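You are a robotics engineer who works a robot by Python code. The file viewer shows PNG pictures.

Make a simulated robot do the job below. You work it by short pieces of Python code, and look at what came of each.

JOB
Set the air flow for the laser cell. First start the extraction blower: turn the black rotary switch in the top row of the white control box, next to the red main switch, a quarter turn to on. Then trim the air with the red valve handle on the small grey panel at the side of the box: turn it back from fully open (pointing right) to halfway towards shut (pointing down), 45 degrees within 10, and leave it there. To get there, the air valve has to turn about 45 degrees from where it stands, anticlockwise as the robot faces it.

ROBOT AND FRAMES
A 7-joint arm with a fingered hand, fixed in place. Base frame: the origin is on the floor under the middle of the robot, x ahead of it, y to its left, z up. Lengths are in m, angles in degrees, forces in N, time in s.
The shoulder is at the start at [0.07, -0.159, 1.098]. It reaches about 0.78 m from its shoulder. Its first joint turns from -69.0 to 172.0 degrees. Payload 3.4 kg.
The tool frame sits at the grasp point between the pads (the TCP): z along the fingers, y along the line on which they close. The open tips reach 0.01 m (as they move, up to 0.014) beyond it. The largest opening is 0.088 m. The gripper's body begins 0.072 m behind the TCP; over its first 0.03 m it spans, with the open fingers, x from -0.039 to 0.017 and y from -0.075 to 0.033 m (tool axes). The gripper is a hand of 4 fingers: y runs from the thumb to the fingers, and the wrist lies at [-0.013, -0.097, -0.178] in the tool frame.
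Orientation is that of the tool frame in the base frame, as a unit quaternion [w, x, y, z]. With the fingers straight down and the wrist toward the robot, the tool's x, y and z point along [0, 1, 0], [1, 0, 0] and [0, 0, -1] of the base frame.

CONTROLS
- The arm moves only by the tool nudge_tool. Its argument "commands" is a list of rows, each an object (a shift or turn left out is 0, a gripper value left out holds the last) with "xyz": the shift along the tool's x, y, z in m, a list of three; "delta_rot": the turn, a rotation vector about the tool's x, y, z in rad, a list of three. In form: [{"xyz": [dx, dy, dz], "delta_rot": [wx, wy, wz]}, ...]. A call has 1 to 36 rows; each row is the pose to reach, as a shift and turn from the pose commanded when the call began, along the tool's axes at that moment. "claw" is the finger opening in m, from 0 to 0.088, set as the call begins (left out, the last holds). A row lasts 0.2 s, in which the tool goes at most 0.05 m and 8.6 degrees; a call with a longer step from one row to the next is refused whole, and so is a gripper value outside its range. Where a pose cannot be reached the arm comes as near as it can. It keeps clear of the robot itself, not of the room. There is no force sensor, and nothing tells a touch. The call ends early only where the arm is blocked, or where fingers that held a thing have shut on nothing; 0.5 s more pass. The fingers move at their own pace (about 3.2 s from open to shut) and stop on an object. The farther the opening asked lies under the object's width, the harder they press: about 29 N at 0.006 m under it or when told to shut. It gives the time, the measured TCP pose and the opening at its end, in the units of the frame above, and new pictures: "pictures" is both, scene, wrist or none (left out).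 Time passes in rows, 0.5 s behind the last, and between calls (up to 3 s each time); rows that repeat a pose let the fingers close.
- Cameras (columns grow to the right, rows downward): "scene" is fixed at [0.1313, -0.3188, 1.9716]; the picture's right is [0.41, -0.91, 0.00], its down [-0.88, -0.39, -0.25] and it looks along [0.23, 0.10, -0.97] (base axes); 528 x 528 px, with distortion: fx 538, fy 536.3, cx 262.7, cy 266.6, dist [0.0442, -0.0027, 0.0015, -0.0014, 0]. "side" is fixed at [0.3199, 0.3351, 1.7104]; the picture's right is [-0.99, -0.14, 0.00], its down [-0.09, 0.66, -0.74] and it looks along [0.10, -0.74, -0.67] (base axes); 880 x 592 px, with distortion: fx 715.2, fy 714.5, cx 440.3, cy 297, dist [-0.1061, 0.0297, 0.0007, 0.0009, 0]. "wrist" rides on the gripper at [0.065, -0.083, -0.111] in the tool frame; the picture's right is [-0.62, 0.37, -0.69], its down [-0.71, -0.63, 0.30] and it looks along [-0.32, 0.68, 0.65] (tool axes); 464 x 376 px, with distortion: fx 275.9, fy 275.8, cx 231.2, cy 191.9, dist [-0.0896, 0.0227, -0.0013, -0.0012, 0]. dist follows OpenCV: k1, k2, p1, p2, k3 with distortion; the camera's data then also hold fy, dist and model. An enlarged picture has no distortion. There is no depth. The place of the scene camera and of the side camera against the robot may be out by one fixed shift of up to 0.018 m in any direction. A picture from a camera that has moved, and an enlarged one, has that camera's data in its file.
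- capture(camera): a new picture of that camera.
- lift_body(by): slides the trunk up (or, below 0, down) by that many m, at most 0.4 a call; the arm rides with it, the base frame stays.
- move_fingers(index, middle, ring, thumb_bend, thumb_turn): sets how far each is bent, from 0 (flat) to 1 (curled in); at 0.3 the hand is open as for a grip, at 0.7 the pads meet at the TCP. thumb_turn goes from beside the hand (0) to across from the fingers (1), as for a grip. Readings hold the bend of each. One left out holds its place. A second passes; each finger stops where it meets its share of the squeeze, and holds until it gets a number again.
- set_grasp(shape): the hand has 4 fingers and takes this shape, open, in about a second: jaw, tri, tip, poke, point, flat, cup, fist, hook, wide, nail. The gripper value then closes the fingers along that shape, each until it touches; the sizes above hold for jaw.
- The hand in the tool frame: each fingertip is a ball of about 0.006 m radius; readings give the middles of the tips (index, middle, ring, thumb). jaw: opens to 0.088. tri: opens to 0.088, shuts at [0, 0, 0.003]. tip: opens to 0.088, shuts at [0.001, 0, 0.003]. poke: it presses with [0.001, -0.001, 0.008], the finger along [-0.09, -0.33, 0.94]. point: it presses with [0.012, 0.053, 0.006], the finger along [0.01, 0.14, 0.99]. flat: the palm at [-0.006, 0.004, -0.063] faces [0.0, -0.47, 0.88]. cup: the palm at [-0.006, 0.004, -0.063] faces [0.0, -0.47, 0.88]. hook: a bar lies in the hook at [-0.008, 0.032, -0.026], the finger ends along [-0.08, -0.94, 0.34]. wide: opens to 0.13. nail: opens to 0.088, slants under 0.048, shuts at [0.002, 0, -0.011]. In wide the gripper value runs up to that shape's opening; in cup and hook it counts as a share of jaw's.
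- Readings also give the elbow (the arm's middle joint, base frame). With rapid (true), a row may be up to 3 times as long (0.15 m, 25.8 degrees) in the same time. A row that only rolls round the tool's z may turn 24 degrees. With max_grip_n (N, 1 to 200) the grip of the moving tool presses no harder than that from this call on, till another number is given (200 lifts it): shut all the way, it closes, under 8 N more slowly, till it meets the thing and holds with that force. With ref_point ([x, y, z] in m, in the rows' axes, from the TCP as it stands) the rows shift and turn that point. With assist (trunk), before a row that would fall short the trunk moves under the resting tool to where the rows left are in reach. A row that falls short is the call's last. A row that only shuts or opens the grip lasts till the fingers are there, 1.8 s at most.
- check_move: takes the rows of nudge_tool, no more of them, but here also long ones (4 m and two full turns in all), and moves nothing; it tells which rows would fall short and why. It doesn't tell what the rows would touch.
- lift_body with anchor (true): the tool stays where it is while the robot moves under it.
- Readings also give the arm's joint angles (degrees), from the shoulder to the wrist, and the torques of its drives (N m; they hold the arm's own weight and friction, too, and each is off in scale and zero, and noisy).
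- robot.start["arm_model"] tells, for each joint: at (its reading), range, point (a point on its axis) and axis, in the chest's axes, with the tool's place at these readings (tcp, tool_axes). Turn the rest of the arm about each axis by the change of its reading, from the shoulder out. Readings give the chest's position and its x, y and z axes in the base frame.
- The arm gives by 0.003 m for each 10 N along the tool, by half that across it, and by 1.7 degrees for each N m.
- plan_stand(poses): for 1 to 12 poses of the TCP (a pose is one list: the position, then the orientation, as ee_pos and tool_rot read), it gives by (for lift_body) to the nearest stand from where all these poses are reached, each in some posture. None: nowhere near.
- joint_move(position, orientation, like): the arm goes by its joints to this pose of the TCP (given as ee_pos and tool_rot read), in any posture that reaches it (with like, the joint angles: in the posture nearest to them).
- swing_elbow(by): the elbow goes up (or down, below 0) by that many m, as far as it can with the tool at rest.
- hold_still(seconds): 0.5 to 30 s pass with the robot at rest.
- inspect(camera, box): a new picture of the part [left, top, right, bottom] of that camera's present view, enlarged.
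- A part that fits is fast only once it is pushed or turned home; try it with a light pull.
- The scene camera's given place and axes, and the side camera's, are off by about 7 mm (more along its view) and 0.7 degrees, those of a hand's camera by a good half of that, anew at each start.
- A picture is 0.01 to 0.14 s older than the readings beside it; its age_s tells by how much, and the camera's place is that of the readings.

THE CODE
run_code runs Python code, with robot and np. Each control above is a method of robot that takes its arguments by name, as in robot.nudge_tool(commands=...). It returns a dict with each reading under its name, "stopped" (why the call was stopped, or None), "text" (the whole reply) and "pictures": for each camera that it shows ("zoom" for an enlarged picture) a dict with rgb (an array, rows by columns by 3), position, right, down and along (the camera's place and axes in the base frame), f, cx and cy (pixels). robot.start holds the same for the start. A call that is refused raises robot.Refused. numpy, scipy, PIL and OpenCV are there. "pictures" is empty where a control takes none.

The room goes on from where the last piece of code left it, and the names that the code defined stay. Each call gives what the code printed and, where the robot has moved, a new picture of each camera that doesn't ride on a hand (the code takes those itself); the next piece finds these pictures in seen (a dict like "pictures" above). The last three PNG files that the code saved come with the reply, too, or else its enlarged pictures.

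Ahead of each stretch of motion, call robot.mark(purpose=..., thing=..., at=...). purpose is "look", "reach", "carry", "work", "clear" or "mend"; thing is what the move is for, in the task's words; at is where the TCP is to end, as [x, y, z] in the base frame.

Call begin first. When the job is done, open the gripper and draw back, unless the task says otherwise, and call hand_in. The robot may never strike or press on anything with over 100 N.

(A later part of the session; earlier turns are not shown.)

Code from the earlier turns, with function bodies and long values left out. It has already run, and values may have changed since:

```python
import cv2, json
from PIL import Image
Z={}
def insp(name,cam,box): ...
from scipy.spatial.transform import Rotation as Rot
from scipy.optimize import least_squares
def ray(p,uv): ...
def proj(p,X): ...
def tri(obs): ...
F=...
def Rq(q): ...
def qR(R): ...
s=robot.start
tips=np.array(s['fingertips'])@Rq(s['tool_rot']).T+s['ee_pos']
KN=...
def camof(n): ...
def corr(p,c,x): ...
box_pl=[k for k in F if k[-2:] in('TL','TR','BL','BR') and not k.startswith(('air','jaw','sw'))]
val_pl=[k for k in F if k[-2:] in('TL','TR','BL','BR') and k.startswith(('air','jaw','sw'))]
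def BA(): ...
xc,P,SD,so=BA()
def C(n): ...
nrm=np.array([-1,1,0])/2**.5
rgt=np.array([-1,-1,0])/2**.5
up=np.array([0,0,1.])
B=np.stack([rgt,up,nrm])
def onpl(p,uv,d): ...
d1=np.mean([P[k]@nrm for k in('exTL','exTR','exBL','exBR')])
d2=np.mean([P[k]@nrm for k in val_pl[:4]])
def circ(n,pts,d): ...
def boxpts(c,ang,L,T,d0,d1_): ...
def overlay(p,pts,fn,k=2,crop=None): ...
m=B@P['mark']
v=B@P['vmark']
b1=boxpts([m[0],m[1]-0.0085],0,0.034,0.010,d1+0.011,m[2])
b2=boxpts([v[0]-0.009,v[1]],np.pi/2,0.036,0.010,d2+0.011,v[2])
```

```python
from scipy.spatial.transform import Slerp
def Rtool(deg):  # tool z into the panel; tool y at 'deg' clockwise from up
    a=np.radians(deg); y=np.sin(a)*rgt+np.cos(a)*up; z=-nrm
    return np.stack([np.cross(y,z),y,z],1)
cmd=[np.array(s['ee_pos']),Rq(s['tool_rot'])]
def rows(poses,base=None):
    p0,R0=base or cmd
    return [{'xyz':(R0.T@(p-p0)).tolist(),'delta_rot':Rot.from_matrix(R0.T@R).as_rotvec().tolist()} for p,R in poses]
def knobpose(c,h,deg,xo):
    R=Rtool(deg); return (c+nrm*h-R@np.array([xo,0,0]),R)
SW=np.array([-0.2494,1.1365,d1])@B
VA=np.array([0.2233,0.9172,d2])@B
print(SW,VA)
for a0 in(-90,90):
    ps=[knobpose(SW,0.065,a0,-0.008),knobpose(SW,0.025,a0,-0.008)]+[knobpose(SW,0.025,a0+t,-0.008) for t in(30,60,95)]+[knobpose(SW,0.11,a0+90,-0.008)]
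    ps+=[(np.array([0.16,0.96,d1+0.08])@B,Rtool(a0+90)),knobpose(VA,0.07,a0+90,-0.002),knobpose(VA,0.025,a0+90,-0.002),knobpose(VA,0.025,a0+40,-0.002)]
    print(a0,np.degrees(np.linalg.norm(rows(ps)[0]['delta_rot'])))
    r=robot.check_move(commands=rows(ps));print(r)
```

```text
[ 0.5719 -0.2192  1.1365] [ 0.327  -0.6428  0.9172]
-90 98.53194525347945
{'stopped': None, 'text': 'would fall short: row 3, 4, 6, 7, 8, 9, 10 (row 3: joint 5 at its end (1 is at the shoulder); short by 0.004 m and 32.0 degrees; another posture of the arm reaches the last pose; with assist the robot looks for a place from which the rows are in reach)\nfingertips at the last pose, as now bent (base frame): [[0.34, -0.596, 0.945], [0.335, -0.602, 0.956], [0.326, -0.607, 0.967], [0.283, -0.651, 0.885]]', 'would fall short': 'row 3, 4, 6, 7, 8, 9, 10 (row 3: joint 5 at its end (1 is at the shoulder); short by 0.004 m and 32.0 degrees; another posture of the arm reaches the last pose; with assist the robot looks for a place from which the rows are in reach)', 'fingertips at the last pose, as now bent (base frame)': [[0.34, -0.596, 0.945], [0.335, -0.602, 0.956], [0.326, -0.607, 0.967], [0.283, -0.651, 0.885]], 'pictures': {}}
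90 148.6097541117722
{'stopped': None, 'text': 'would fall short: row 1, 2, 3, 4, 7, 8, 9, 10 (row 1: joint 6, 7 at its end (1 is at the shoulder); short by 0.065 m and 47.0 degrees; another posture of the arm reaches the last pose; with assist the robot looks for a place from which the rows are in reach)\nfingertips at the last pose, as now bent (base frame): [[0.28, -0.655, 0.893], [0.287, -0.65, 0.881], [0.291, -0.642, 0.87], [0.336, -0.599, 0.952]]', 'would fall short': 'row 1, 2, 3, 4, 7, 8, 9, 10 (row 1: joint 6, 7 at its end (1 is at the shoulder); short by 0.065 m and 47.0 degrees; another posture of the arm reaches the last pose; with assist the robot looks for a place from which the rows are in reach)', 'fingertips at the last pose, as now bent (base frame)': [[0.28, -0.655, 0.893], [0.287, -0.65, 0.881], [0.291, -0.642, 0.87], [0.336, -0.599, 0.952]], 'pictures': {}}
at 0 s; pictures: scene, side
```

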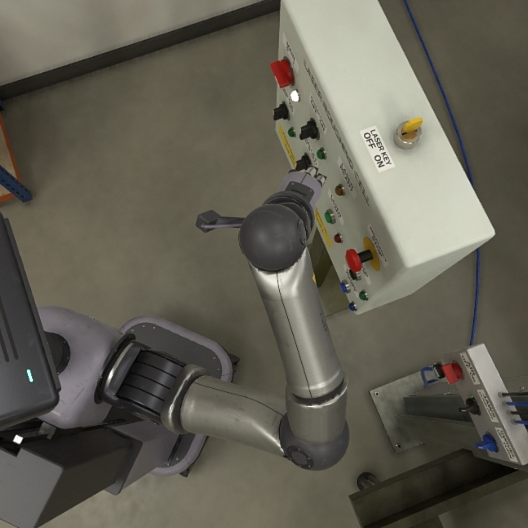

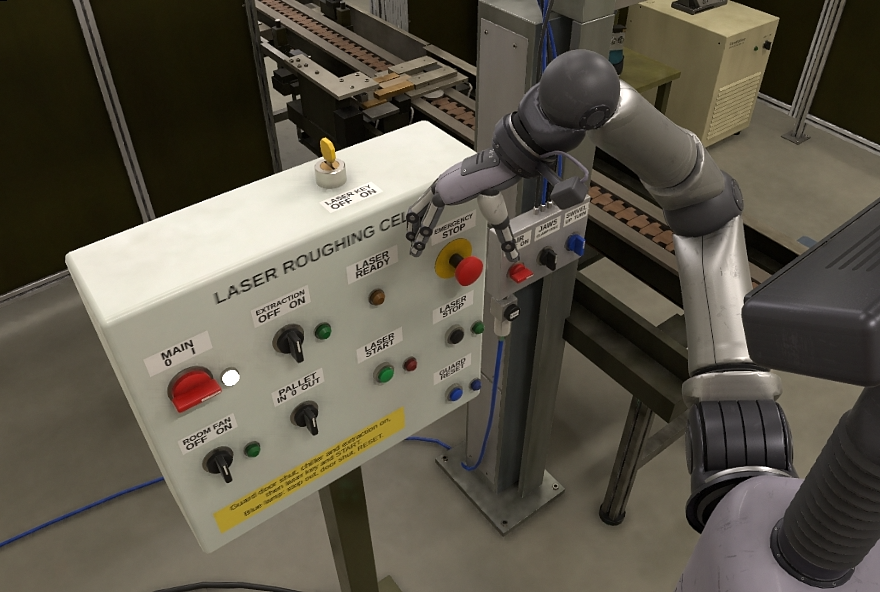

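```python
am=s['arm_model']; q0=np.array(am['at']); lim=np.array(am['range'])
AP=np.array(am['point']);AX=np.array(am['axis']);AX/=np.linalg.norm(AX,axis=1)[:,None]
cp=np.array(s['chest position']);cR=np.array(s['chest axes']).T
def rodr(a,t):
    K=np.array([[0,-a[2],a[1]],[a[2],0,-a[0]],[-a[1],a[0],0]]);return np.eye(3)+np.sin(t)*K+(1-np.cos(t))*K@K
def FK(q,dz=0):
    R=np.eye(3);t=np.zeros(3);pts=[];axs=[]
    for i in range(7):
        pts.append(R@AP[i]+t);axs.append(R@AX[i])
        Ri=rodr(AX[i],np.radians(q[i]-q0[i]));ti=AP[i]-Ri@AP[i]
        t=R@ti+t;R=R@Ri
    o=cp+[0,0,dz]
    return cR@(R@np.array(am['tcp'])+t)+o,cR@R@np.array(am['tool_axes']).T,np.array(pts)@cR.T+o,np.array(axs)@cR.T
print(FK(q0)[:3])
def IK(p,R,qi,dz=0,it=60,clip=True):
    q=np.array(qi,float)
    for _ in range(it):
        pp,RR,pts,axs=FK(q,dz)
        e=np.r_[p-pp,0.2*Rot.from_matrix(R@RR.T).as_rotvec()]
        if np.linalg.norm(e)<1e-4: break
        J=np.vstack([np.cross(axs,pp-pts).T,0.2*axs.T])
        dq=np.degrees(J.T@np.linalg.solve(J@J.T+1e-5*np.eye(6),e))
        q+=dq*min(1,20/np.abs(dq).max())
        if clip:q=np.clip(q,lim[:,0],lim[:,1])
    return q,np.linalg.norm(e)
rng=np.random.default_rng(0)
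def allsol(p,R,dz=0,n=150):
    out=[]
    for _ in range(n):
        q,e=IK(p,R,rng.uniform(lim[:,0],lim[:,1]),dz,40)
        if e<2e-4 and all(np.abs(q-o).max()>22 for o in out): out.append(q)
    return sorted(out,key=lambda q:(q[5]>0,q[0]))
for nm,ps in(('sw-90',knobpose(SW,0.025,-90,-0.008)),('sw-45',knobpose(SW,0.025,-45,-0.008)),('sw0',knobpose(SW,0.025,0,-0.008)),('va0',knobpose(VA,0.025,0,-0.002)),('va-45',knobpose(VA,0.025,-45,-0.002)),('va180',knobpose(VA,0.025,180,-0.002))):
    print(nm)
    for q in allsol(*ps): print('  ',q.round(0),FK(q)[2][3].round(2))
```

```text
(array([ 0.3752, -0.2485,  1.2598]), array([[-0.0001,  1.    ,  0.    ],
       [ 1.    ,  0.0001, -0.0007],
       [-0.0007,  0.    , -1.    ]]), array([[ 0.0702, -0.0926,  1.0992],
       [ 0.0702, -0.1593,  1.0991],
       [ 0.0769, -0.2346,  1.1357],
       [ 0.1093, -0.3988,  1.2411],
       [ 0.1669, -0.3704,  1.3148],
       [ 0.2784, -0.2609,  1.4377],
       [ 0.3115, -0.261 ,  1.3938]]))
sw-90
   [ -54.  119. -121.  130.   11.   72. -170.] [ 0.21 -0.39  1.18]
   [ -31.  132. -147.  130.   14.   68. -152.] [ 0.19 -0.36  1.26]
   [ 49.  50. 145. 130.   1.  76. 147.] [ 0.23 -0.36  0.99]
   [ 80.  63. 110. 130.   7.  75. 168.] [ 0.22 -0.4   1.08]
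   [ 148.   49.   35.  130.   14.   68. -153.] [ 0.19 -0.36  1.25]
   [ 160.   29.   17.  130.   15.   63. -131.] [ 0.18 -0.29  1.32]
   [165. -23.  -7. 130.   9.  51. -71.] [ 0.17 -0.05  1.34]
   [165.   0.   3. 130.  14.  56. -99.] [ 0.17 -0.16  1.36]
sw-45
   [ -66.  126. -122.  126.  158.  -93.   57.] [ 0.24 -0.37  1.16]
   [ 35.  40. 147. 126. 137. -64.  14.] [ 0.22 -0.33  0.93]
   [ 57.  55. 120. 126. 143. -77.  30.] [ 0.23 -0.37  1.01]
   [107.  56.  65. 126. 156. -91.  54.] [ 0.24 -0.38  1.14]
   [ 151.  -20.   -3.  126. -150.  -86.  134.] [ 0.22 -0.07  1.31]
   [ -55.  131. -135.  126.  -16.   95. -114.] [ 0.25 -0.36  1.2 ]
   [  44.   49.  135.  126.  -40.   71. -157.] [ 0.22 -0.36  0.97]
   [  73.   58.  103.  126.  -33.   82. -142.] [ 0.24 -0.38  1.06]
   [  98.   58.   75.  126.  -27.   89. -131.] [ 0.24 -0.38  1.12]
   [140.  33.  26. 126.  -3.  99. -96.] [ 0.25 -0.3   1.27]
   [149.   5.   9. 126.  16.  95. -68.] [ 0.24 -0.18  1.32]
   [150. -23.  -4. 126.  31.  84. -43.] [ 0.22 -0.05  1.31]
sw0
   [ 43.  32. 135. 112. 109. -84.  64.] [ 0.25 -0.29  0.93]
   [  65.   43.  108.  112.  124. -102.   73.] [ 0.28 -0.33  1.01]
   [  88.   44.   81.  112.  138. -113.   83.] [ 0.29 -0.34  1.09]
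   [  34.   23.  147.  112.  -79.   72. -119.] [ 0.24 -0.25  0.89]
   [  51.   38.  125.  112.  -65.   91. -113.] [ 0.26 -0.31  0.96]
   [  78.   45.   92.  112.  -48.  109. -102.] [ 0.28 -0.34  1.06]
   [140. -23.   1. 112.  59.  99. -15.] [ 0.26 -0.05  1.28]
va0
   [ -35.   32. -141.   86.   55.  -50.  168.] [-0.04 -0.32  0.9 ]
   [ -16.   17. -125.   86.   12.  -38. -166.] [ 0.01 -0.26  0.84]
   [   4.   94.  106.   86.  131. -107.  171.] [ 0.08 -0.44  1.09]
   [  24.    5.  -87.   86.  -69.  -58. -118.] [ 0.18 -0.21  0.85]
   [  43.   94.   69.   86.  128. -106.  170.] [ 0.07 -0.44  1.09]
   [  49.   12.  -64.   86.  -98.  -82. -115.] [ 0.26 -0.24  0.91]
   [ 95.  99.  26.  86. 118. -99. 166.] [ 0.04 -0.44  1.07]
   [120. 118.  22.  86.  97. -81. 160.] [-0.02 -0.41  1.02]
   [141. 142.  36.  86.  65. -55. 164.] [-0.05 -0.34  0.92]
   [ 170.   86.  -61.   86.  132. -108.  172.] [ 0.08 -0.44  1.09]
   [-43.  97. 147.  86. -43. 111.  -5.] [ 0.1  -0.44  1.1 ]
   [ -34.   32. -140.   86. -125.   50.  -11.] [-0.04 -0.32  0.9 ]
   [ -18.   18. -126.   86. -164.   38.   12.] [ 0.01 -0.27  0.85]
   [  -6.   11. -115.   86.  164.   38.   33.] [ 0.06 -0.24  0.83]
   [  1.  94. 108.  86. -49. 107.  -9.] [ 0.08 -0.44  1.09]
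   [ 18.   5. -93.  86. 120.  52.  59.] [ 0.16 -0.21  0.84]
   [ 35.  93.  76.  86. -52. 106. -10.] [ 0.07 -0.44  1.09]
   [ 37.   7. -75.  86.  96.  70.  65.] [ 0.23 -0.22  0.88]
   [ 69.  26. -45.  86.  55. 104.  56.] [ 0.29 -0.3   1.  ]
   [ 84.  97.  33.  86. -58. 102. -13.] [ 0.05 -0.44  1.08]
   [123.  79. -23.  86. -36. 114.  -1.] [ 0.12 -0.44  1.1 ]
   [ 141.  143.   36.   86. -116.   55.  -15.] [-0.05 -0.34  0.92]
   [166.  86. -58.  86. -48. 108.  -8.] [ 0.08 -0.44  1.09]
va-45
   [ -62.  112.  140.   83.  136. -114.  153.] [ 0.16 -0.43  1.12]
   [ -61.   50. -140.   83.   54.  -56.  147.] [-0.06 -0.39  1.  ]
   [ -39.   34. -129.   83.   11.  -44.  172.] [-0.05 -0.33  0.92]
   [ -28.   27. -122.   83.  -13.  -44. -172.] [-0.03 -0.31  0.88]
   [ -26.  102.  121.   83.  118. -104.  144.] [ 0.1  -0.44  1.12]
   [  -3.   17. -103.   83.  -59.  -58. -147.] [ 0.06 -0.27  0.84]
   [  32.   17.  -75.   83. -100.  -90. -141.] [ 0.2  -0.27  0.88]
   [ 62. 104.  53.  83.  97. -87. 139.] [ 0.02 -0.44  1.1 ]
   [ 95. 114.  38.  83.  81. -74. 139.] [-0.02 -0.42  1.07]
   [121. 132.  41.  83.  50. -54. 149.] [-0.07 -0.38  0.99]
   [ 124.   71.  -42.   83.  131. -112.  150.] [ 0.14 -0.43  1.12]
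   [ 147.   77.  -54.   83.  120. -105.  145.] [ 0.11 -0.44  1.13]
   [ 170.   79.  -71.   83.  114. -101.  143.] [ 0.08 -0.44  1.12]
   [ -57.   47. -139.   83. -133.   53.  -29.] [-0.07 -0.38  0.99]
   [-54. 108. 137.  83. -50. 111. -31.] [ 0.14 -0.43  1.12]
   [ -41.   35. -131.   83. -164.   44.  -11.] [-0.06 -0.34  0.92]
   [  -7.   18. -107.   83.  127.   55.   31.] [ 0.05 -0.27  0.84]
   [  7. 100.  95.  83. -70.  98. -39.] [ 0.07 -0.44  1.12]
   [ 20.  15. -85.  83.  93.  79.  40.] [ 0.16 -0.26  0.85]
   [ 42.  20. -68.  83.  69.  99.  37.] [ 0.23 -0.28  0.9 ]
   [ 77. 107.  45.  83. -89.  83. -41.] [ 0.01 -0.43  1.09]
   [118.  69. -40.  83. -44. 114. -28.] [ 0.16 -0.43  1.12]
   [ 121.  131.   41.   83. -129.   54.  -31.] [-0.07 -0.38  0.99]
   [ 139.  145.   49.   83. -164.   44.  -11.] [-0.06 -0.34  0.92]
   [147.  77. -55.  83. -60. 105. -35.] [ 0.11 -0.44  1.13]
   [170.  79. -71.  83. -67. 101. -37.] [ 0.08 -0.44  1.12]
va180
   [ -52.   42. -117.  113. -140.  -53. -150.] [-0.07 -0.37  0.97]
   [ -23.   30. -118.  113. -146.  -68. -172.] [-0.01 -0.32  0.88]
   [-22. 139. 118. 113. 142. -36.  19.] [ 0.15 -0.36  1.27]
   [ 12. 129. 109. 113. 164. -24. -25.] [ 0.05 -0.39  1.25]
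   [  13.   15. -109.  113. -164.  -84.  155.] [ 0.14 -0.26  0.84]
   [  46.  124.   94.  113. -164.  -24.  -75.] [-0.02 -0.41  1.19]
   [  66.  124.   84.  113. -150.  -28.  -99.] [-0.05 -0.41  1.15]
   [ 70.   9. -83. 113. 161. -82. 101.] [ 0.33 -0.23  1.  ]
   [ 98.  15. -71. 113. 148. -71.  76.] [ 0.33 -0.26  1.13]
   [ 116.  133.   65.  113. -139.  -47. -140.] [-0.08 -0.38  1.01]
   [120.  24. -64. 113. 141. -58.  56.] [ 0.29 -0.3   1.21]
   [144.  35. -61. 113. 139. -43.  34.] [ 0.21 -0.34  1.27]
   [165.  44. -63. 113. 145. -32.  11.] [ 0.13 -0.37  1.27]
   [ -60.   45. -116.  113.   41.   49.   37.] [-0.08 -0.38  1.  ]
   [ -34.  144.  119.  113.  -41.   42. -148.] [ 0.2  -0.34  1.27]
   [ -28.   32. -118.  113.   35.   66.   12.] [-0.02 -0.33  0.9 ]
   [ -12.  135.  116.  113.  -34.   31. -172.] [ 0.12 -0.37  1.27]
   [ -0. 132. 113. 113. -26.  27. 172.] [ 0.08 -0.39  1.27]
   [  13.   15. -109.  113.   16.   83.  -25.] [ 0.14 -0.26  0.84]
   [ 29. 126. 102. 113.   1.  22. 128.] [ 0.01 -0.4   1.23]
   [ 55.   8. -90. 113. -10.  86. -65.] [ 0.29 -0.23  0.94]
   [ 61. 124.  87. 113.  26.  27.  87.] [-0.05 -0.41  1.16]
   [ 84. 126.  77. 113.  36.  34.  65.] [-0.07 -0.4   1.11]
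   [  97.   15.  -71.  113.  -32.   71. -104.] [ 0.33 -0.26  1.12]
   [117. 134.  65. 113.  41.  48.  39.] [-0.08 -0.38  1.01]
   [ 123.   25.  -64.  113.  -39.   56. -126.] [ 0.28 -0.3   1.22]
   [149. 146.  61. 113.  36.  64.  14.] [-0.03 -0.33  0.9 ]
   [ 150.   37.  -62.  113.  -40.   40. -152.] [ 0.19 -0.35  1.27]
at 0 s; pictures: none, as the robot has not moved
```

```python
# analytic wrist angles as a function of the elbow swivel
p_,R_,pts0,ax0=FK(q0)
Wt=R_.T@(pts0[5]-p_);print('wrist in tool',Wt,'axis7 in tool',R_.T@ax0[6])
def dist_lines(i,j):
    n=np.cross(ax0[i],ax0[j]);return (pts0[i]-pts0[j])@n/np.linalg.norm(n)
print([round(dist_lines(i,i+1),4) for i in range(6)])
L1=np.linalg.norm(pts0[3]-pts0[1]);L2=np.linalg.norm(pts0[5]-pts0[3]);print(L1,L2)
def swivel(q,dz=0):
    pts=FK(q,dz)[2];S,E,W=pts[1],pts[3],pts[5]
    n=(W-S)/np.linalg.norm(W-S);d=-up+n*n[2];d/=np.linalg.norm(d);o=np.cross(n,up);o/=np.linalg.norm(o)
    return np.degrees(np.arctan2((E-S)@o,(E-S)@d))   # 0 down, 90 outward, 180 up
def IKs(p,R,sw,qi,dz=0):
    q=np.array(qi,float)
    for _ in range(40):
        pp,RR,pts,axs=FK(q,dz);s0=swivel(q,dz)
        e=np.r_[p-pp,0.2*Rot.from_matrix(R@RR.T).as_rotvec(),0.1*np.radians((sw-s0+180)%360-180)]
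        if np.linalg.norm(e)<2e-4:break
        g=np.zeros(7)
        for i in range(4):
            dq=np.zeros(7);dq[i]=0.01;g[i]=((swivel(q+dq,dz)-s0+180)%360-180)/0.01
        J=np.vstack([np.cross(axs,pp-pts).T,0.2*axs.T,0.1*g])
        dq=np.degrees(J.T@np.linalg.solve(J@J.T+1e-6*np.eye(7),e));q+=dq*min(1,25/np.abs(dq).max())
    return q
print('swivel now',swivel(q0))
def kp(c,h,deg,xo,ly=0,lx=0):
    R=Rtool(deg)@Rot.from_euler('y',ly,degrees=True).as_matrix()@Rot.from_euler('x',lx,degrees=True).as_matrix()
    return (c+nrm*h-R@np.array([xo,0,0]),R)
for dz in(0.11,0,-0.15,-0.3):
  for ly in(-25,0,25):
    for sw in(50,90,130):
        q=np.array([107,56,65,126,-24,91,-126.]);out=[]
        for a in(-90,-45,3):
            q=IKs(*kp(SW,0.025,a,-0.008,ly),sw,q,dz);out.append(q.round(0).astype(int))
        print(dz,ly,sw,*out)
```

```text
wrist in tool [-0.0126 -0.0968 -0.1779] axis7 in tool [-0.      0.6018  0.7986]
[np.float64(0.0), np.float64(0.0001), np.float64(0.0285), np.float64(0.0286), np.float64(-0.0001), np.float64(-0.0)]
0.2811454933575795 0.2937127127667987
swivel now 79.82212892576557
0.11 -25 50 [  15   42  150  121  -57   47 -199] [  29   33  133  101  -88   75 -145] [  45   19  125   81  -85  108 -109]
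0.11 -25 90 [  65   61   89  121  -48   74 -175] [  67   43   84  101  -62  104 -137] [ 73  26  84  81 -48 132 -98]
0.11 -25 130 [ 115   42   30  121  -29   95 -148] [ 100   28   38  101  -25  125 -113] [ 98  14  44  81   9 140 -63]
0.11 0 50 [  23   44  151  129  -19   64 -210] [  21   40  143  119  -63   61 -147] [ 33  31 130 102 -82  89 -98]
0.11 0 90 [  78   64   88  129  -13   74 -174] [  70   56   86  119  -47   89 -127] [ 70  40  83 102 -53 117 -87]
0.11 0 130 [ 131   42   28  129   -3   79 -138] [114  37  33 119 -20 108 -99] [103  24  40 102  -8 133 -55]
0.11 25 50 [  36   44  154  128   13   80 -208] [  13   46  160  129  -28   47 -154] [ 18  40 144 113 -84  64 -79]
0.11 25 90 [  91   66   90  128   23   69 -173] [  71   70   93  129  -31   65 -117] [ 64  55  87 113 -62  95 -70]
0.11 25 130 [ 146   44   26  128   24   55 -136] [132  47  22 129 -22  81 -84] [107  38  33 113 -32 119 -47]
0 -25 50 [  29   44  153  128  -30   53 -220] [  38   35  137  111  -74   70 -161] [  54   20  129   90  -82  102 -123]
0 -25 90 [  84   65   90  128  -28   71 -185] [  80   48   87  111  -51   99 -147] [  84   30   88   90  -47  127 -110]
0 -25 130 [ 138   44   27  128  -16   84 -152] [ 119   32   39  111  -19  117 -119] [113  18  47  90   6 137 -76]
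0 0 50 [  43   43  152  130   -1   76 -220] [  35   41  146  126  -42   65 -166] [  44   31  134  111  -72   85 -114]
0 0 90 [  97   64   91  130    8   74 -184] [  86   59   89  126  -30   86 -137] [ 83  44  87 111 -45 113 -97]
0 0 130 [ 153   44   28  130   14   67 -147] [ 135   40   33  126   -9   98 -104] [120  29  42 111  -4 127 -64]
0 25 50 [  59   43  152  123   26   92 -211] [  34   47  160  132   -4   59 -168] [ 30  42 148 122 -64  61 -99]
0 25 90 [ 111   63   90  123   43   72 -183] [  96   72   89  132   -6   63 -128] [ 80  60  89 122 -48  90 -79]
0 25 130 [ 163   43   29  123   50   47 -156] [157  47  19 132  -6  67 -88] [129  41  31 122 -22 110 -51]
-0.15 -25 50 [  59   43  151  123   -3   65 -236] [  59   32  141  112  -52   67 -181] [  72   17  134   88  -73   94 -137]
-0.15 -25 90 [ 111   63   91  123    1   65 -199] [  99   48   93  112  -33   90 -157] [ 100   29   94   88  -39  117 -122]
-0.15 -25 130 [ 163   43   29  123    5   63 -160] [ 140   35   42  112   -6  101 -127] [129  20  53  88   6 125 -92]
-0.15 0 50 [  76   39  148  117   17   88 -229] [  63   37  147  121  -18   72 -183] [  64   28  139  109  -56   82 -131]
-0.15 0 90 [ 121   58   93  117   34   73 -198] [ 108   57   94  121   -5   79 -149] [ 101   43   94  109  -30  104 -108]
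-0.15 0 130 [ 169   41   35  117   43   52 -169] [ 157   41   37  121    9   78 -114] [140  32  47 109   4 111 -76]
-0.15 25 50 [  91   37  144  102   38  100 -217] [  70   46  153  121   17   72 -178] [  56   40  149  121  -36   63 -120]
-0.15 25 90 [ 131   52   90  102   64   76 -198] [ 126   65   86  121   24   60 -143] [104  59  92 121 -25  81 -90]
-0.15 25 130 [ 171   37   36  102   86   47 -189] [ 176   43   24  121   21   46 -104] [153  41  33 121  -6  90 -57]
-0.3 -25 50 [  91   37  144  103   13   69 -246] [  85   26  141   97  -35   65 -193] [  94   10  137   69  -65   85 -142]
-0.3 -25 90 [ 131   52   91  103   25   59 -214] [ 116   41   97   97  -16   78 -166] [ 115   20   99   69  -31  102 -128]
-0.3 -25 130 [ 171   37   37  103   30   44 -179] [ 153   32   48   97    6   80 -136] [ 138   16   58   69    8  106 -105]
-0.3 0 50 [ 106   30  141   89   27   88 -237] [  92   31  144  100   -3   73 -193] [  89   21  141   92  -43   77 -140]
-0.3 0 90 [ 137   44   93   89   53   71 -216] [ 127   47   96  100   14   71 -162] [ 117   36   99   92  -17   91 -116]
-0.3 0 130 [ 171   33   43   89   75   46 -202] [ 166   35   44  100   28   60 -131] [151  28  53  92  13  92 -89]
-0.3 25 50 [ 121   24  135   64   43   97 -229] [ 104   38  141   94   30   74 -186] [  86   35  144  104  -18   64 -132]
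-0.3 25 90 [ 144   33   90   64   77   79 -219] [ 142   51   86   94   48   56 -162] [ 124   51   93  104   -5   70 -100]
-0.3 25 130 [ 166   24   45   64  112   59 -221] [ 177   35   34   94   59   33 -138] [165  37  39 104  10  69 -67]
at 0 s; pictures: none, as the robot has not moved
```

```python
handpts=np.array([[x,y,z] for x in(-0.039,0.02) for y in(-0.057,0.062) for z in(-0.109,0.014)]+[[0.08,-0.095,-0.111]])
def sim(qa,qb,n=12,pr=True):
    pa,pb=FK(qa)[0],FK(qb)[0];mx=0;Rp=FK(qa)[1];tot=0;cl=9
    for t in np.linspace(0,1,n+1):
        q=qa+(qb-qa)*t;p,R,pts,_=FK(q)
        u=np.clip((p-pa)@(pb-pa)/np.sum((pb-pa)**2),0,1);dl=np.linalg.norm(p-pa-u*(pb-pa));mx=max(mx,dl)
        tot+=np.degrees(Rot.from_matrix(Rp.T@R).magnitude());Rp=R
        c=((handpts@R.T+p)@nrm-d1).min();cl=min(cl,c)
        if pr:print(q.round(0),p.round(3),'wrist',pts[5].round(2),'elb',pts[3].round(2),'off line %.3f clear %.3f'%(dl,c))
    return mx,tot,cl
for ly in(10,15):
  for sw in(110,120,135):
    for h in(0.065,0.1):
        q=IKs(*kp(SW,h,-90,-0.008,ly),sw,[125,58,60,130,11,72,-165.]);print(ly,sw,h,q.round(0),sim(q0,q,30,False))
qpre=IKs(*kp(SW,0.07,-90,-0.008,12),125,[125,58,60,130,11,72,-165.])
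sim(q0,qpre)
```

```text
10 110 0.065 [ 136.   56.   57.  134.   28.   75. -165.] (np.float64(0.22216391434540067), np.float64(204.01705828725525), np.float64(0.04549416943166651))
10 110 0.1 [ 132.   54.   64.  138.   30.   83. -164.] (np.float64(0.23045739579270183), np.float64(209.5417443465763), np.float64(0.04695101720037487))
10 120 0.065 [ 148.   50.   44.  134.   30.   71. -157.] (np.float64(0.21814144245891776), np.float64(195.08232589765137), np.float64(0.045828673564614064))
10 120 0.1 [ 145.   48.   51.  138.   33.   78. -156.] (np.float64(0.22569115980264573), np.float64(200.88639421344075), np.float64(0.04695101720037487))
10 135 0.065 [ 160.   39.   30.  134.   32.   64. -144.] (np.float64(0.2148805631592401), np.float64(182.45052967448493), np.float64(0.04582950128069252))
10 135 0.1 [ 159.   38.   37.  138.   36.   70. -144.] (np.float64(0.2208642626358145), np.float64(188.59221830567935), np.float64(0.04695101720037487))
15 110 0.065 [ 138.   56.   58.  132.   35.   72. -165.] (np.float64(0.22658277993317846), np.float64(203.75284322983896), np.float64(0.04340972693562484))
15 110 0.1 [ 135.   54.   65.  137.   37.   80. -164.] (np.float64(0.2353702622986045), np.float64(209.02957189647438), np.float64(0.04695101720037487))
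15 120 0.065 [ 150.   50.   44.  132.   37.   67. -157.] (np.float64(0.22216938618280313), np.float64(194.43620852524057), np.float64(0.0434524508956875))
15 120 0.1 [ 147.   49.   51.  137.   39.   75. -156.] (np.float64(0.23008042833793046), np.float64(200.00535176206893), np.float64(0.04695101720037487))
15 135 0.065 [ 162.   39.   30.  132.   38.   59. -145.] (np.float64(0.21800672939402238), np.float64(181.1007082961508), np.float64(0.04345354879424734))
15 135 0.1 [ 161.   39.   37.  137.   42.   66. -145.] (np.float64(0.2243646521683429), np.float64(187.0761424635887), np.float64(0.04695101720037487))
[170.  64.  63. 100. -70. -99.  34.] [ 0.375 -0.248  1.26 ] wrist [ 0.28 -0.26  1.44] elb [ 0.11 -0.4   1.24] off line 0.000 clear 0.047
[168.  62.  61. 103. -62. -85.  18.] [ 0.392 -0.195  1.25 ] wrist [ 0.29 -0.24  1.42] elb [ 0.11 -0.4   1.25] off line 0.042 clear 0.084
[167.  61.  60. 106. -53. -71.   3.] [ 0.402 -0.143  1.244] wrist [ 0.31 -0.22  1.4 ] elb [ 0.12 -0.39  1.25] off line 0.087 clear 0.131
[166.  59.  58. 109. -44. -57. -13.] [ 0.409 -0.093  1.242] wrist [ 0.32 -0.21  1.38] elb [ 0.13 -0.39  1.25] off line 0.130 clear 0.152
[164.  58.  56. 112. -36. -43. -28.] [ 0.416 -0.051  1.247] wrist [ 0.33 -0.19  1.36] elb [ 0.13 -0.38  1.26] off line 0.169 clear 0.169
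[163.  57.  54. 114. -27. -30. -44.] [ 0.428 -0.019  1.254] wrist [ 0.33 -0.18  1.34] elb [ 0.14 -0.38  1.26] off line 0.199 clear 0.180
[161.  55.  52. 117. -18. -16. -59.] [ 0.445 -0.     1.262] wrist [ 0.34 -0.16  1.32] elb [ 0.14 -0.38  1.26] off line 0.216 clear 0.179
[160.  54.  50. 120. -10.  -2. -75.] [0.469 0.004 1.264] wrist [ 0.34 -0.15  1.29] elb [ 0.15 -0.37  1.27] off line 0.219 clear 0.165
[159.  52.  48. 123.  -1.  12. -91.] [ 0.496 -0.008  1.256] wrist [ 0.35 -0.14  1.27] elb [ 0.16 -0.37  1.27] off line 0.204 clear 0.139
[ 157.   51.   46.  126.    8.   26. -106.] [ 0.521 -0.034  1.237] wrist [ 0.34 -0.13  1.25] elb [ 0.16 -0.36  1.27] off line 0.172 clear 0.107
[ 156.   49.   44.  128.   16.   40. -122.] [ 0.537 -0.072  1.205] wrist [ 0.34 -0.13  1.22] elb [ 0.17 -0.36  1.27] off line 0.124 clear 0.078
[ 155.   48.   42.  131.   25.   54. -137.] [ 0.538 -0.119  1.167] wrist [ 0.34 -0.12  1.2 ] elb [ 0.18 -0.35  1.27] off line 0.065 clear 0.058
[ 153.   47.   40.  134.   34.   68. -153.] [ 0.521 -0.169  1.129] wrist [ 0.33 -0.12  1.18] elb [ 0.18 -0.35  1.27] off line 0.000 clear 0.050
at 0 s; pictures: none, as the robot has not moved
```

```python
def optpath(qa,qb,n=10,wp=600,wr=1.0,dz=0):
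    T=np.linspace(0,1,n+1)[1:-1]
    def Q(x,T): 
        x=x.reshape(2,7);return np.array([qa+(qb-qa)*t+x[0]*np.sin(np.pi*t)+x[1]*np.sin(2*np.pi*t) for t in T])
    def res(x):
        qs=np.vstack([qa,Q(x,T),qb]);f=[FK(q,dz) for q in qs];r=[]
        for i in range(n):
            r+=list((qs[i+1]-qs[i])*[1.5,1.5,1.5,1.2,1,1,1])+list(wp*(f[i+1][0]-f[i][0]))+list(wr*np.degrees(Rot.from_matrix(f[i][1].T@f[i+1][1]).as_rotvec()))
        for q,ff in zip(qs[1:-1],f[1:-1]):
            r+=list(3*np.maximum(0,q-(lim[:,1]-[2,8,8,8,8,8,8])))+[2000*max(0,0.06-((handpts@ff[1].T+ff[0])@nrm-d1).min())]
        return r
    x=least_squares(res,np.zeros(14)).x
    return lambda T:Q(x,T)
def resample(poses,dp=0.035,dr=7.5,ease=True):
    # poses: dense list; returns rows of even pace with soft start and end
    d=[max(np.linalg.norm(b[0]-a[0])/dp,np.degrees(Rot.from_matrix(a[1].T@b[1]).magnitude())/dr,1e-9) for a,b in zip(poses,poses[1:])]
    S=np.r_[0,np.cumsum(d)]
    n=max(2,int(np.ceil(S[-1]+(1.4 if ease else 0))));w=np.ones(n)
    if ease and n>=4: w[[0,-1]]=0.45;w[[1,-2]]=0.85
    u=np.minimum(np.cumsum(w)/w.sum()*S[-1],S[-1])
    sl=Slerp(S,Rot.from_matrix([p[1] for p in poses]));PP=np.array([p[0] for p in poses])
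    return [(np.array([np.interp(t,S,PP[:,k]) for k in range(3)]),sl(t).as_matrix()) for t in u]
LY=10;XO=-0.007
paths={}
for sw in(115,130):
  qpre=IKs(*kp(SW,0.07,-90,XO,LY),sw,[125,58,60,130,11,72,-165.])
  for wp in(0,500,1000):
    f=optpath(q0,qpre,wp=wp);qs=f(np.linspace(0,1,61))
    off=cmd[0]-FK(q0)[0]
    ps=[(FK(q)[0]+off*(1-i/60),FK(q)[1]) for i,q in enumerate(qs)]
    rs=resample(ps,dr=8);paths[sw,wp]=(qs,rs)
    ex=[kp(SW,0.025,a,XO,LY) for a in(-90,-60,-30,4)]
    r=robot.check_move(commands=rows(rs+ex))
    print(sw,wp,len(rs),'len',sum(np.linalg.norm(b[0]-a[0]) for a,b in zip(ps,ps[1:])).round(3),'maxy',max(p[0][1] for p in ps).round(3),qs[35].round(0),r['text'].split('\n')[0])
```

```text
115 0 22 len 0.5 maxy -0.023 [149.  50.  42. 119. -11.   6. -79.] would fall short: row 24, 25, 26 (row 24: joint 5 at its end (1 is at the shoulder); short by 0.002 m and 18.0 degrees; another posture of the arm reaches the last pose; with assist the robot looks for a place from which the rows are in reach)
115 500 24 len 0.349 maxy -0.082 [156.  70.  41. 127. -16.   6. -89.] would fall short: row 26, 27, 28 (row 26: joint 5 at its end (1 is at the shoulder); short by 0.003 m and 18.0 degrees; another posture of the arm reaches the last pose; with assist the robot looks for a place from which the rows are in reach)
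115 1000 26 len 0.267 maxy -0.132 [142.  91.  56. 131. -22.  -1. -93.] every row is in reach
130 0 21 len 0.48 maxy -0.026 [159.  44.  34. 119. -11.   1. -71.] would fall short: row 23, 24, 25 (row 23: joint 5 at its end (1 is at the shoulder); short by 0.002 m and 18.0 degrees; another posture of the arm reaches the last pose; with assist the robot looks for a place from which the rows are in reach)
130 500 23 len 0.353 maxy -0.077 [167.  60.  30. 124. -15.  -1. -79.] would fall short: row 25, 26, 27 (row 25: joint 5 at its end (1 is at the shoulder); short by 0.002 m and 17.0 degrees; another posture of the arm reaches the last pose; with assist the robot looks for a place from which the rows are in reach)
130 1000 26 len 0.277 maxy -0.127 [155.  89.  43. 129. -23.  -2. -86.] would fall short: row 16 (row 16: the arm can't take that pose from this posture; short by 0.01 m and 7.0 degrees; another posture of the arm reaches the last pose; with assist the robot looks for a place from which the rows are in reach)
at 0 s; pictures: scene, side
```

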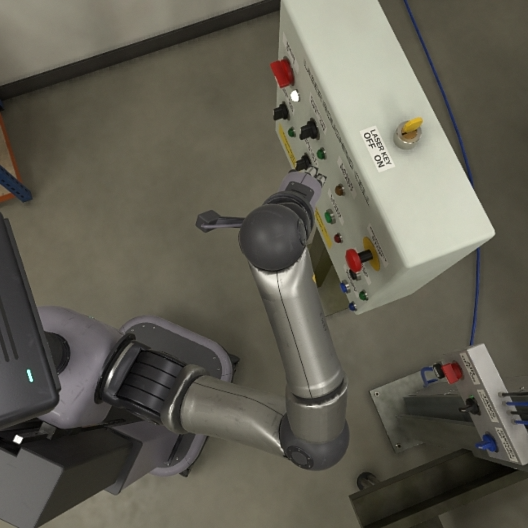

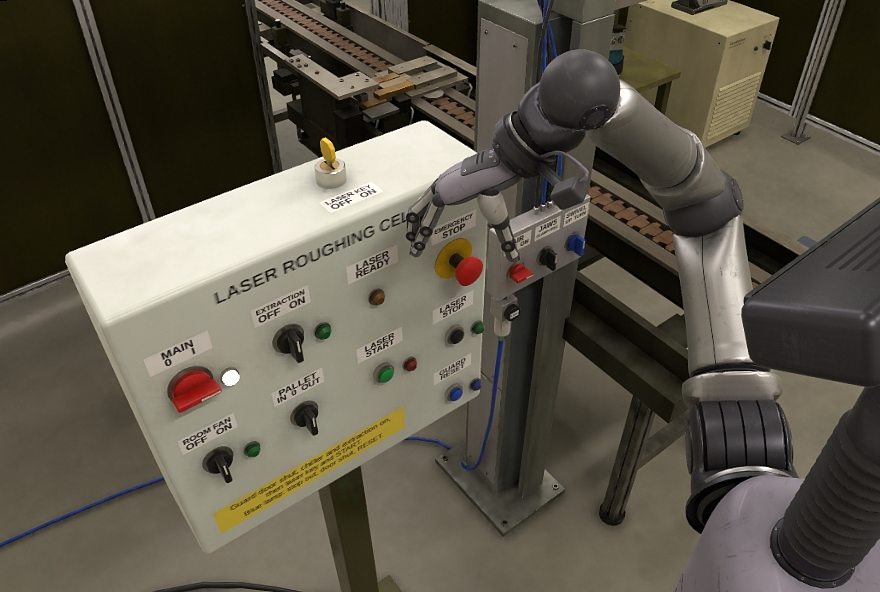

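```python
for sw in(100,108,115,120):
  qpre=IKs(*kp(SW,0.07,-90,XO,LY),sw,[125,58,60,130,11,72,-165.])
  for wp in(750,1000,1300):
    f=optpath(q0,qpre,wp=wp);qs=f(np.linspace(0,1,61))
    ps=[(FK(q)[0]+off*(1-i/60),FK(q)[1]) for i,q in enumerate(qs)]
    rs=resample(ps,dr=8);paths[sw,wp]=(qs,rs)
    ex=[kp(SW,0.025,a,XO,LY) for a in(-90,-60,-30,4)]
    r=robot.check_move(commands=rows(rs+ex))
    print(sw,wp,len(rs),'len',sum(np.linalg.norm(b[0]-a[0]) for a,b in zip(ps,ps[1:])).round(3),qs[35].round(0),r['text'].split('\n')[0][:140])
qs,rs=paths[115,1000]
for p,R in rs: print(p.round(3),(p+R@Wt).round(3),'clear %.3f'%((handpts@R.T+p)@nrm-d1).min())
```

```text
100 750 26 len 0.291 [ 133.   86.   64.  132.  -19.    4. -100.] every row is in reach
100 1000 26 len 0.264 [ 130.   91.   68.  133.  -20.    2. -101.] every row is in reach
100 1300 27 len 0.246 [ 128.   95.   70.  135.  -20.    0. -101.] every row is in reach
108 750 26 len 0.293 [140.  86.  57. 131. -20.   3. -96.] every row is in reach
108 1000 26 len 0.265 [137.  92.  62. 132. -20.   0. -97.] every row is in reach
108 1300 27 len 0.246 [134.  96.  64. 134. -21.  -2. -95.] every row is in reach
115 750 25 len 0.295 [147.  85.  51. 130. -20.   2. -93.] every row is in reach
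115 1000 26 len 0.267 [142.  91.  56. 131. -22.  -1. -93.] every row is in reach
115 1300 27 len 0.249 [141.  96.  58. 133. -22.  -3. -90.] every row is in reach
120 750 25 len 0.297 [151.  83.  47. 129. -21.   1. -91.] every row is in reach
120 1000 26 len 0.27 [147.  91.  52. 131. -22.  -2. -90.] every row is in reach
120 1300 26 len 0.252 [145.  96.  53. 132. -23.  -3. -87.] every row is in reach
[ 0.378 -0.248  1.256] [ 0.281 -0.269  1.433] clear 0.046
[ 0.382 -0.243  1.251] [ 0.286 -0.28   1.426] clear 0.048
[ 0.388 -0.237  1.247] [ 0.292 -0.292  1.416] clear 0.051
[ 0.394 -0.23   1.243] [ 0.297 -0.305  1.406] clear 0.055
[ 0.4   -0.224  1.241] [ 0.303 -0.316  1.394] clear 0.060
[ 0.406 -0.218  1.239] [ 0.309 -0.327  1.38 ] clear 0.065
[ 0.413 -0.212  1.237] [ 0.315 -0.335  1.364] clear 0.070
[ 0.421 -0.205  1.235] [ 0.32  -0.342  1.346] clear 0.070
[ 0.429 -0.199  1.233] [ 0.325 -0.346  1.326] clear 0.066
[ 0.437 -0.191  1.23 ] [ 0.33  -0.346  1.305] clear 0.064
[ 0.446 -0.183  1.225] [ 0.333 -0.342  1.281] clear 0.062
[ 0.454 -0.174  1.221] [ 0.334 -0.334  1.257] clear 0.059
[ 0.46  -0.165  1.215] [ 0.333 -0.322  1.233] clear 0.058
[ 0.466 -0.155  1.209] [ 0.33  -0.305  1.21 ] clear 0.059
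[ 0.472 -0.145  1.202] [ 0.324 -0.284  1.19 ] clear 0.061
[ 0.477 -0.137  1.194] [ 0.318 -0.261  1.173] clear 0.062
[ 0.484 -0.133  1.185] [ 0.312 -0.238  1.162] clear 0.062
[ 0.493 -0.132  1.174] [ 0.31  -0.218  1.157] clear 0.060
[ 0.501 -0.134  1.164] [ 0.31  -0.201  1.155] clear 0.057
[ 0.509 -0.137  1.154] [ 0.312 -0.185  1.156] clear 0.053
[ 0.516 -0.142  1.145] [ 0.315 -0.171  1.158] clear 0.050
[ 0.52  -0.148  1.139] [ 0.319 -0.158  1.162] clear 0.048
[ 0.523 -0.154  1.134] [ 0.323 -0.145  1.165] clear 0.047
[ 0.524 -0.161  1.131] [ 0.327 -0.132  1.169] clear 0.047
[ 0.523 -0.166  1.13 ] [ 0.329 -0.121  1.172] clear 0.049
[ 0.522 -0.169  1.13 ] [ 0.331 -0.115  1.173] clear 0.051
at 0 s; pictures: scene, side
```

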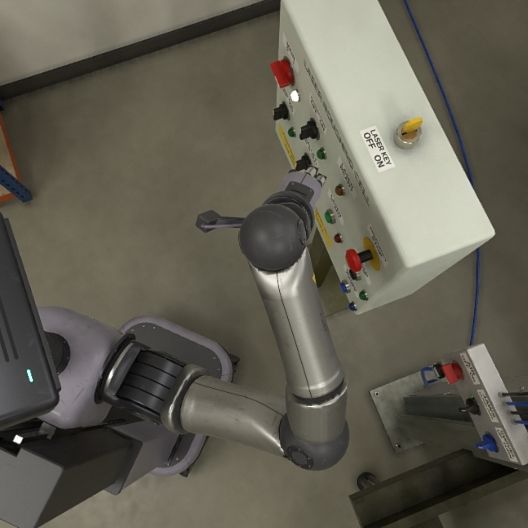

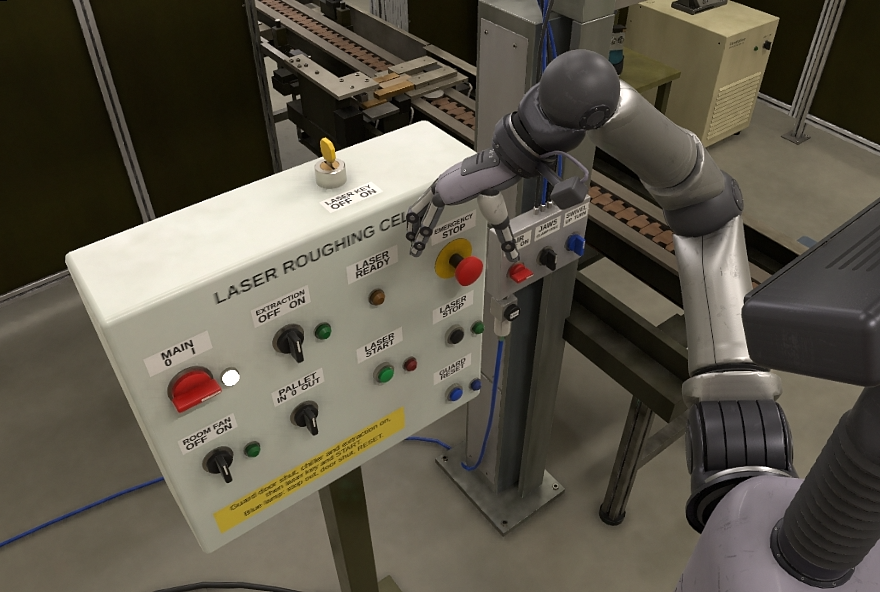

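```python
def triC(obs):
    A=np.zeros((3,3));b=np.zeros(3)
    for n,uv in obs:
        o,d=ray(C(n),uv);M=np.eye(3)-np.outer(d,d);A+=M;b+=M@o
    return np.linalg.solve(A,b)
ES=triC([('side_b',(590,90)),('scene_b',(241,335))]);print(ES,B@ES-[0,0,d1])
print('box top right front',B@onpl(C('scene_b'),(428,360),d1-0.003))
def body(p,R,elb=None):
    W=p+R@Wt
    out=[(W,0.047),(p+R@[0.07,-0.088,-0.116],0.028),(p+R@[0.035,-0.075,-0.13],0.02)]+[(p+R@(Wt*(1-t)+np.array([-0.01,0.01,-0.06])*t),0.04) for t in(0.33,0.66,1)]
    if elb is not None: out+=[(W*(1-t)+elb*t,0.05) for t in np.linspace(0.1,1,8)]
    return out
def dbox(X,lo,hi): 
    c=B@X;return np.linalg.norm(np.maximum(0,np.maximum(np.array(lo)-c,c-hi)))
BOX=([-0.42,0.84,d1-0.16],[0.075,1.26,d1])
def clr(p,R,elb=None):
    b=body(p,R,elb)
    return min(np.linalg.norm(c-ES)-r-0.022 for c,r in b),min(dbox(c,*BOX)-r for c,r in b)
for key in[(108,1000),(108,750),(115,750),(120,750)]:
    qs,rs=paths[key];c=np.array([clr(FK(q)[0],FK(q)[1],FK(q)[2][3]) for q in qs]);print(key,c.min(0))
def optpath2(qa,qb,n=12,wp=600,mc=0.055):
    T=np.linspace(0,1,n+1)[1:-1]
    def Q(x,T): 
        x=x.reshape(2,7);return np.array([qa+(qb-qa)*t+x[0]*np.sin(np.pi*t)+x[1]*np.sin(2*np.pi*t) for t in T])
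    def res(x):
        qs=np.vstack([qa,Q(x,T),qb]);f=[FK(q) for q in qs];r=[]
        for i in range(n):
            r+=list((qs[i+1]-qs[i])*[1.5,1.5,1.5,1.2,1,1,1])+list(wp*(f[i+1][0]-f[i][0]))+list(np.degrees(Rot.from_matrix(f[i][1].T@f[i+1][1]).as_rotvec()))
        for q,ff in zip(qs[1:-1],f[1:-1]):
            r+=list(3*np.maximum(0,q-(lim[:,1]-[2,8,8,8,8,8,8])))+[2000*max(0,0.06-((handpts@ff[1].T+ff[0])@nrm-d1).min())]+list(3000*np.maximum(0,mc-np.array(clr(ff[0],ff[1],ff[2][3]))))
        return r
    x=least_squares(res,np.zeros(14)).x
    return lambda T:Q(x,T)
for sw in(95,105,115):
  qpre=IKs(*kp(SW,0.07,-90,XO,LY),sw,[125,58,60,130,11,72,-165.])
  for wp in(750,1100):
    qs=optpath2(q0,qpre,wp=wp)(np.linspace(0,1,61))
    ps=[(FK(q)[0]+off*(1-i/60),FK(q)[1]) for i,q in enumerate(qs)]
    rs=resample(ps,dr=8);paths['b',sw,wp]=(qs,rs)
    r=robot.check_move(commands=rows(rs+ex))
    c=np.array([clr(FK(q)[0],FK(q)[1],FK(q)[2][3]) for q in qs])
    print(sw,wp,len(rs),'len',sum(np.linalg.norm(b[0]-a[0]) for a,b in zip(ps,ps[1:])).round(3),c.min(0),r['text'].split('\n')[0][:140])
```

```text
[ 0.3812 -0.3663  1.1366] [-0.0105  1.1366  0.0308]
box top right front [ 0.0469  1.2583 -0.5624]
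(108, 1000) [0.039  0.0378]
(108, 750) [0.0453 0.0441]
(115, 750) [0.0466 0.0455]
(120, 750) [0.0486 0.047 ]
95 750 26 len 0.306 [0.0542 0.0541] every row is in reach
95 1100 26 len 0.269 [0.0533 0.0549] every row is in reach
105 750 26 len 0.308 [0.0546 0.0529] every row is in reach
105 1100 26 len 0.27 [0.053  0.0548] every row is in reach
115 750 25 len 0.308 [0.0548 0.0519] every row is in reach
115 1100 26 len 0.275 [0.0521 0.0563] every row is in reach
at 0 s; pictures: scene, side
```

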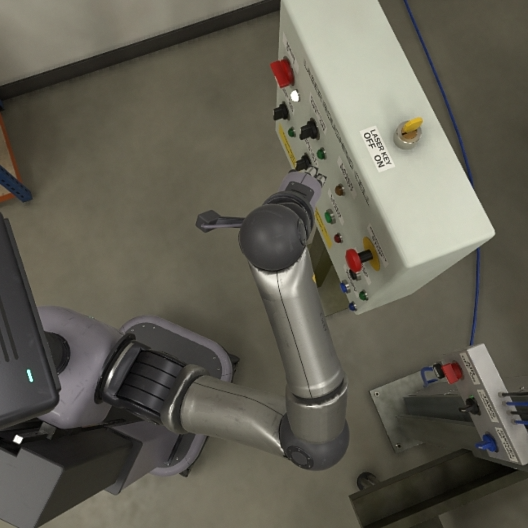

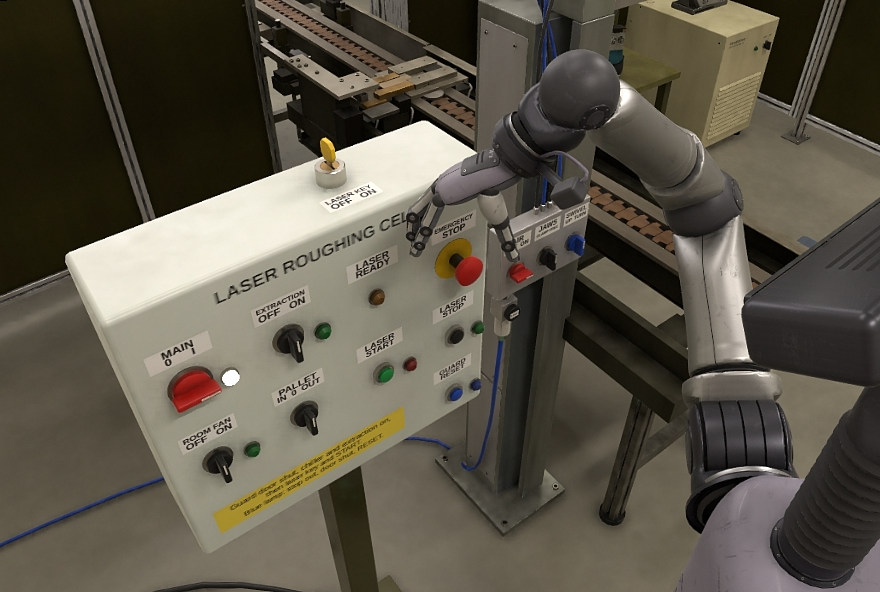

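```python
def go(poses,**kw):
    global last
    r=robot.nudge_tool(commands=rows(poses),**kw);last=r
    print(r['text'])
    pm,Rm=np.array(r['ee_pos']),Rq(r['tool_rot'])
    print('err mm',(B@(pm-poses[-1][0])*1000).round(1),'deg',np.degrees(Rot.from_matrix(poses[-1][1].T@Rm).as_rotvec()).round(2))
    cmd[:]=[pm,Rm] if r['stopped'] else list(poses[-1])
    return r
rs=paths['b',105,1100][1]
robot.mark(purpose='reach',thing='black rotary switch of the extraction blower',at=kp(SW,0.025,-90,XO,LY)[0].round(4).tolist())
r1=go(rs,claw=0.032,pictures='wrist')
Z['w1']=r1['pictures']['wrist']
Image.fromarray(cv2.resize(Z['w1']['rgb'],None,fx=2,fy=2,interpolation=cv2.INTER_CUBIC)).save('w1.png')
```

```text
t: 6.5
ee_pos: [0.5222, -0.1689, 1.1282]
tool_rot: [0.594, 0.294, 0.708, -0.246]
finger_gap: 0.0316
shape: jaw
bend: [0.56, 0.56, 0.55, 0.55, 1.0]
fingertips: [[0.0052, 0.0214, 0.003], [-0.0082, 0.0224, 0.0026], [-0.023, 0.0224, 0.0001], [-0.0009, -0.021, 0.0016]]
joint angles: [125.9, 58.1, 68.8, 134.3, 27.2, 78.9, -170.0]
joint torques: [8.52, -2.63, 5.56, -1.23, -0.57, 0.09, -0.02]
elbow: [0.2146, -0.3819, 1.189]
joints allow a turn about the tool's z of: [70.0, -20.0]
trunk travel left (down, up): [-0.721, 0.119]
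chest position: [0.0006, -0.0016, 1.0993]
chest axes: [[1.0, 0.0, -0.0004], [0.0, 1.0, 0.0013], [0.0004, -0.0013, 1.0]]
err mm [-0.5 -1.3 -0.6] deg [0.05 0.01 0.06]
at 7 s; pictures: scene, side, w1.png
```

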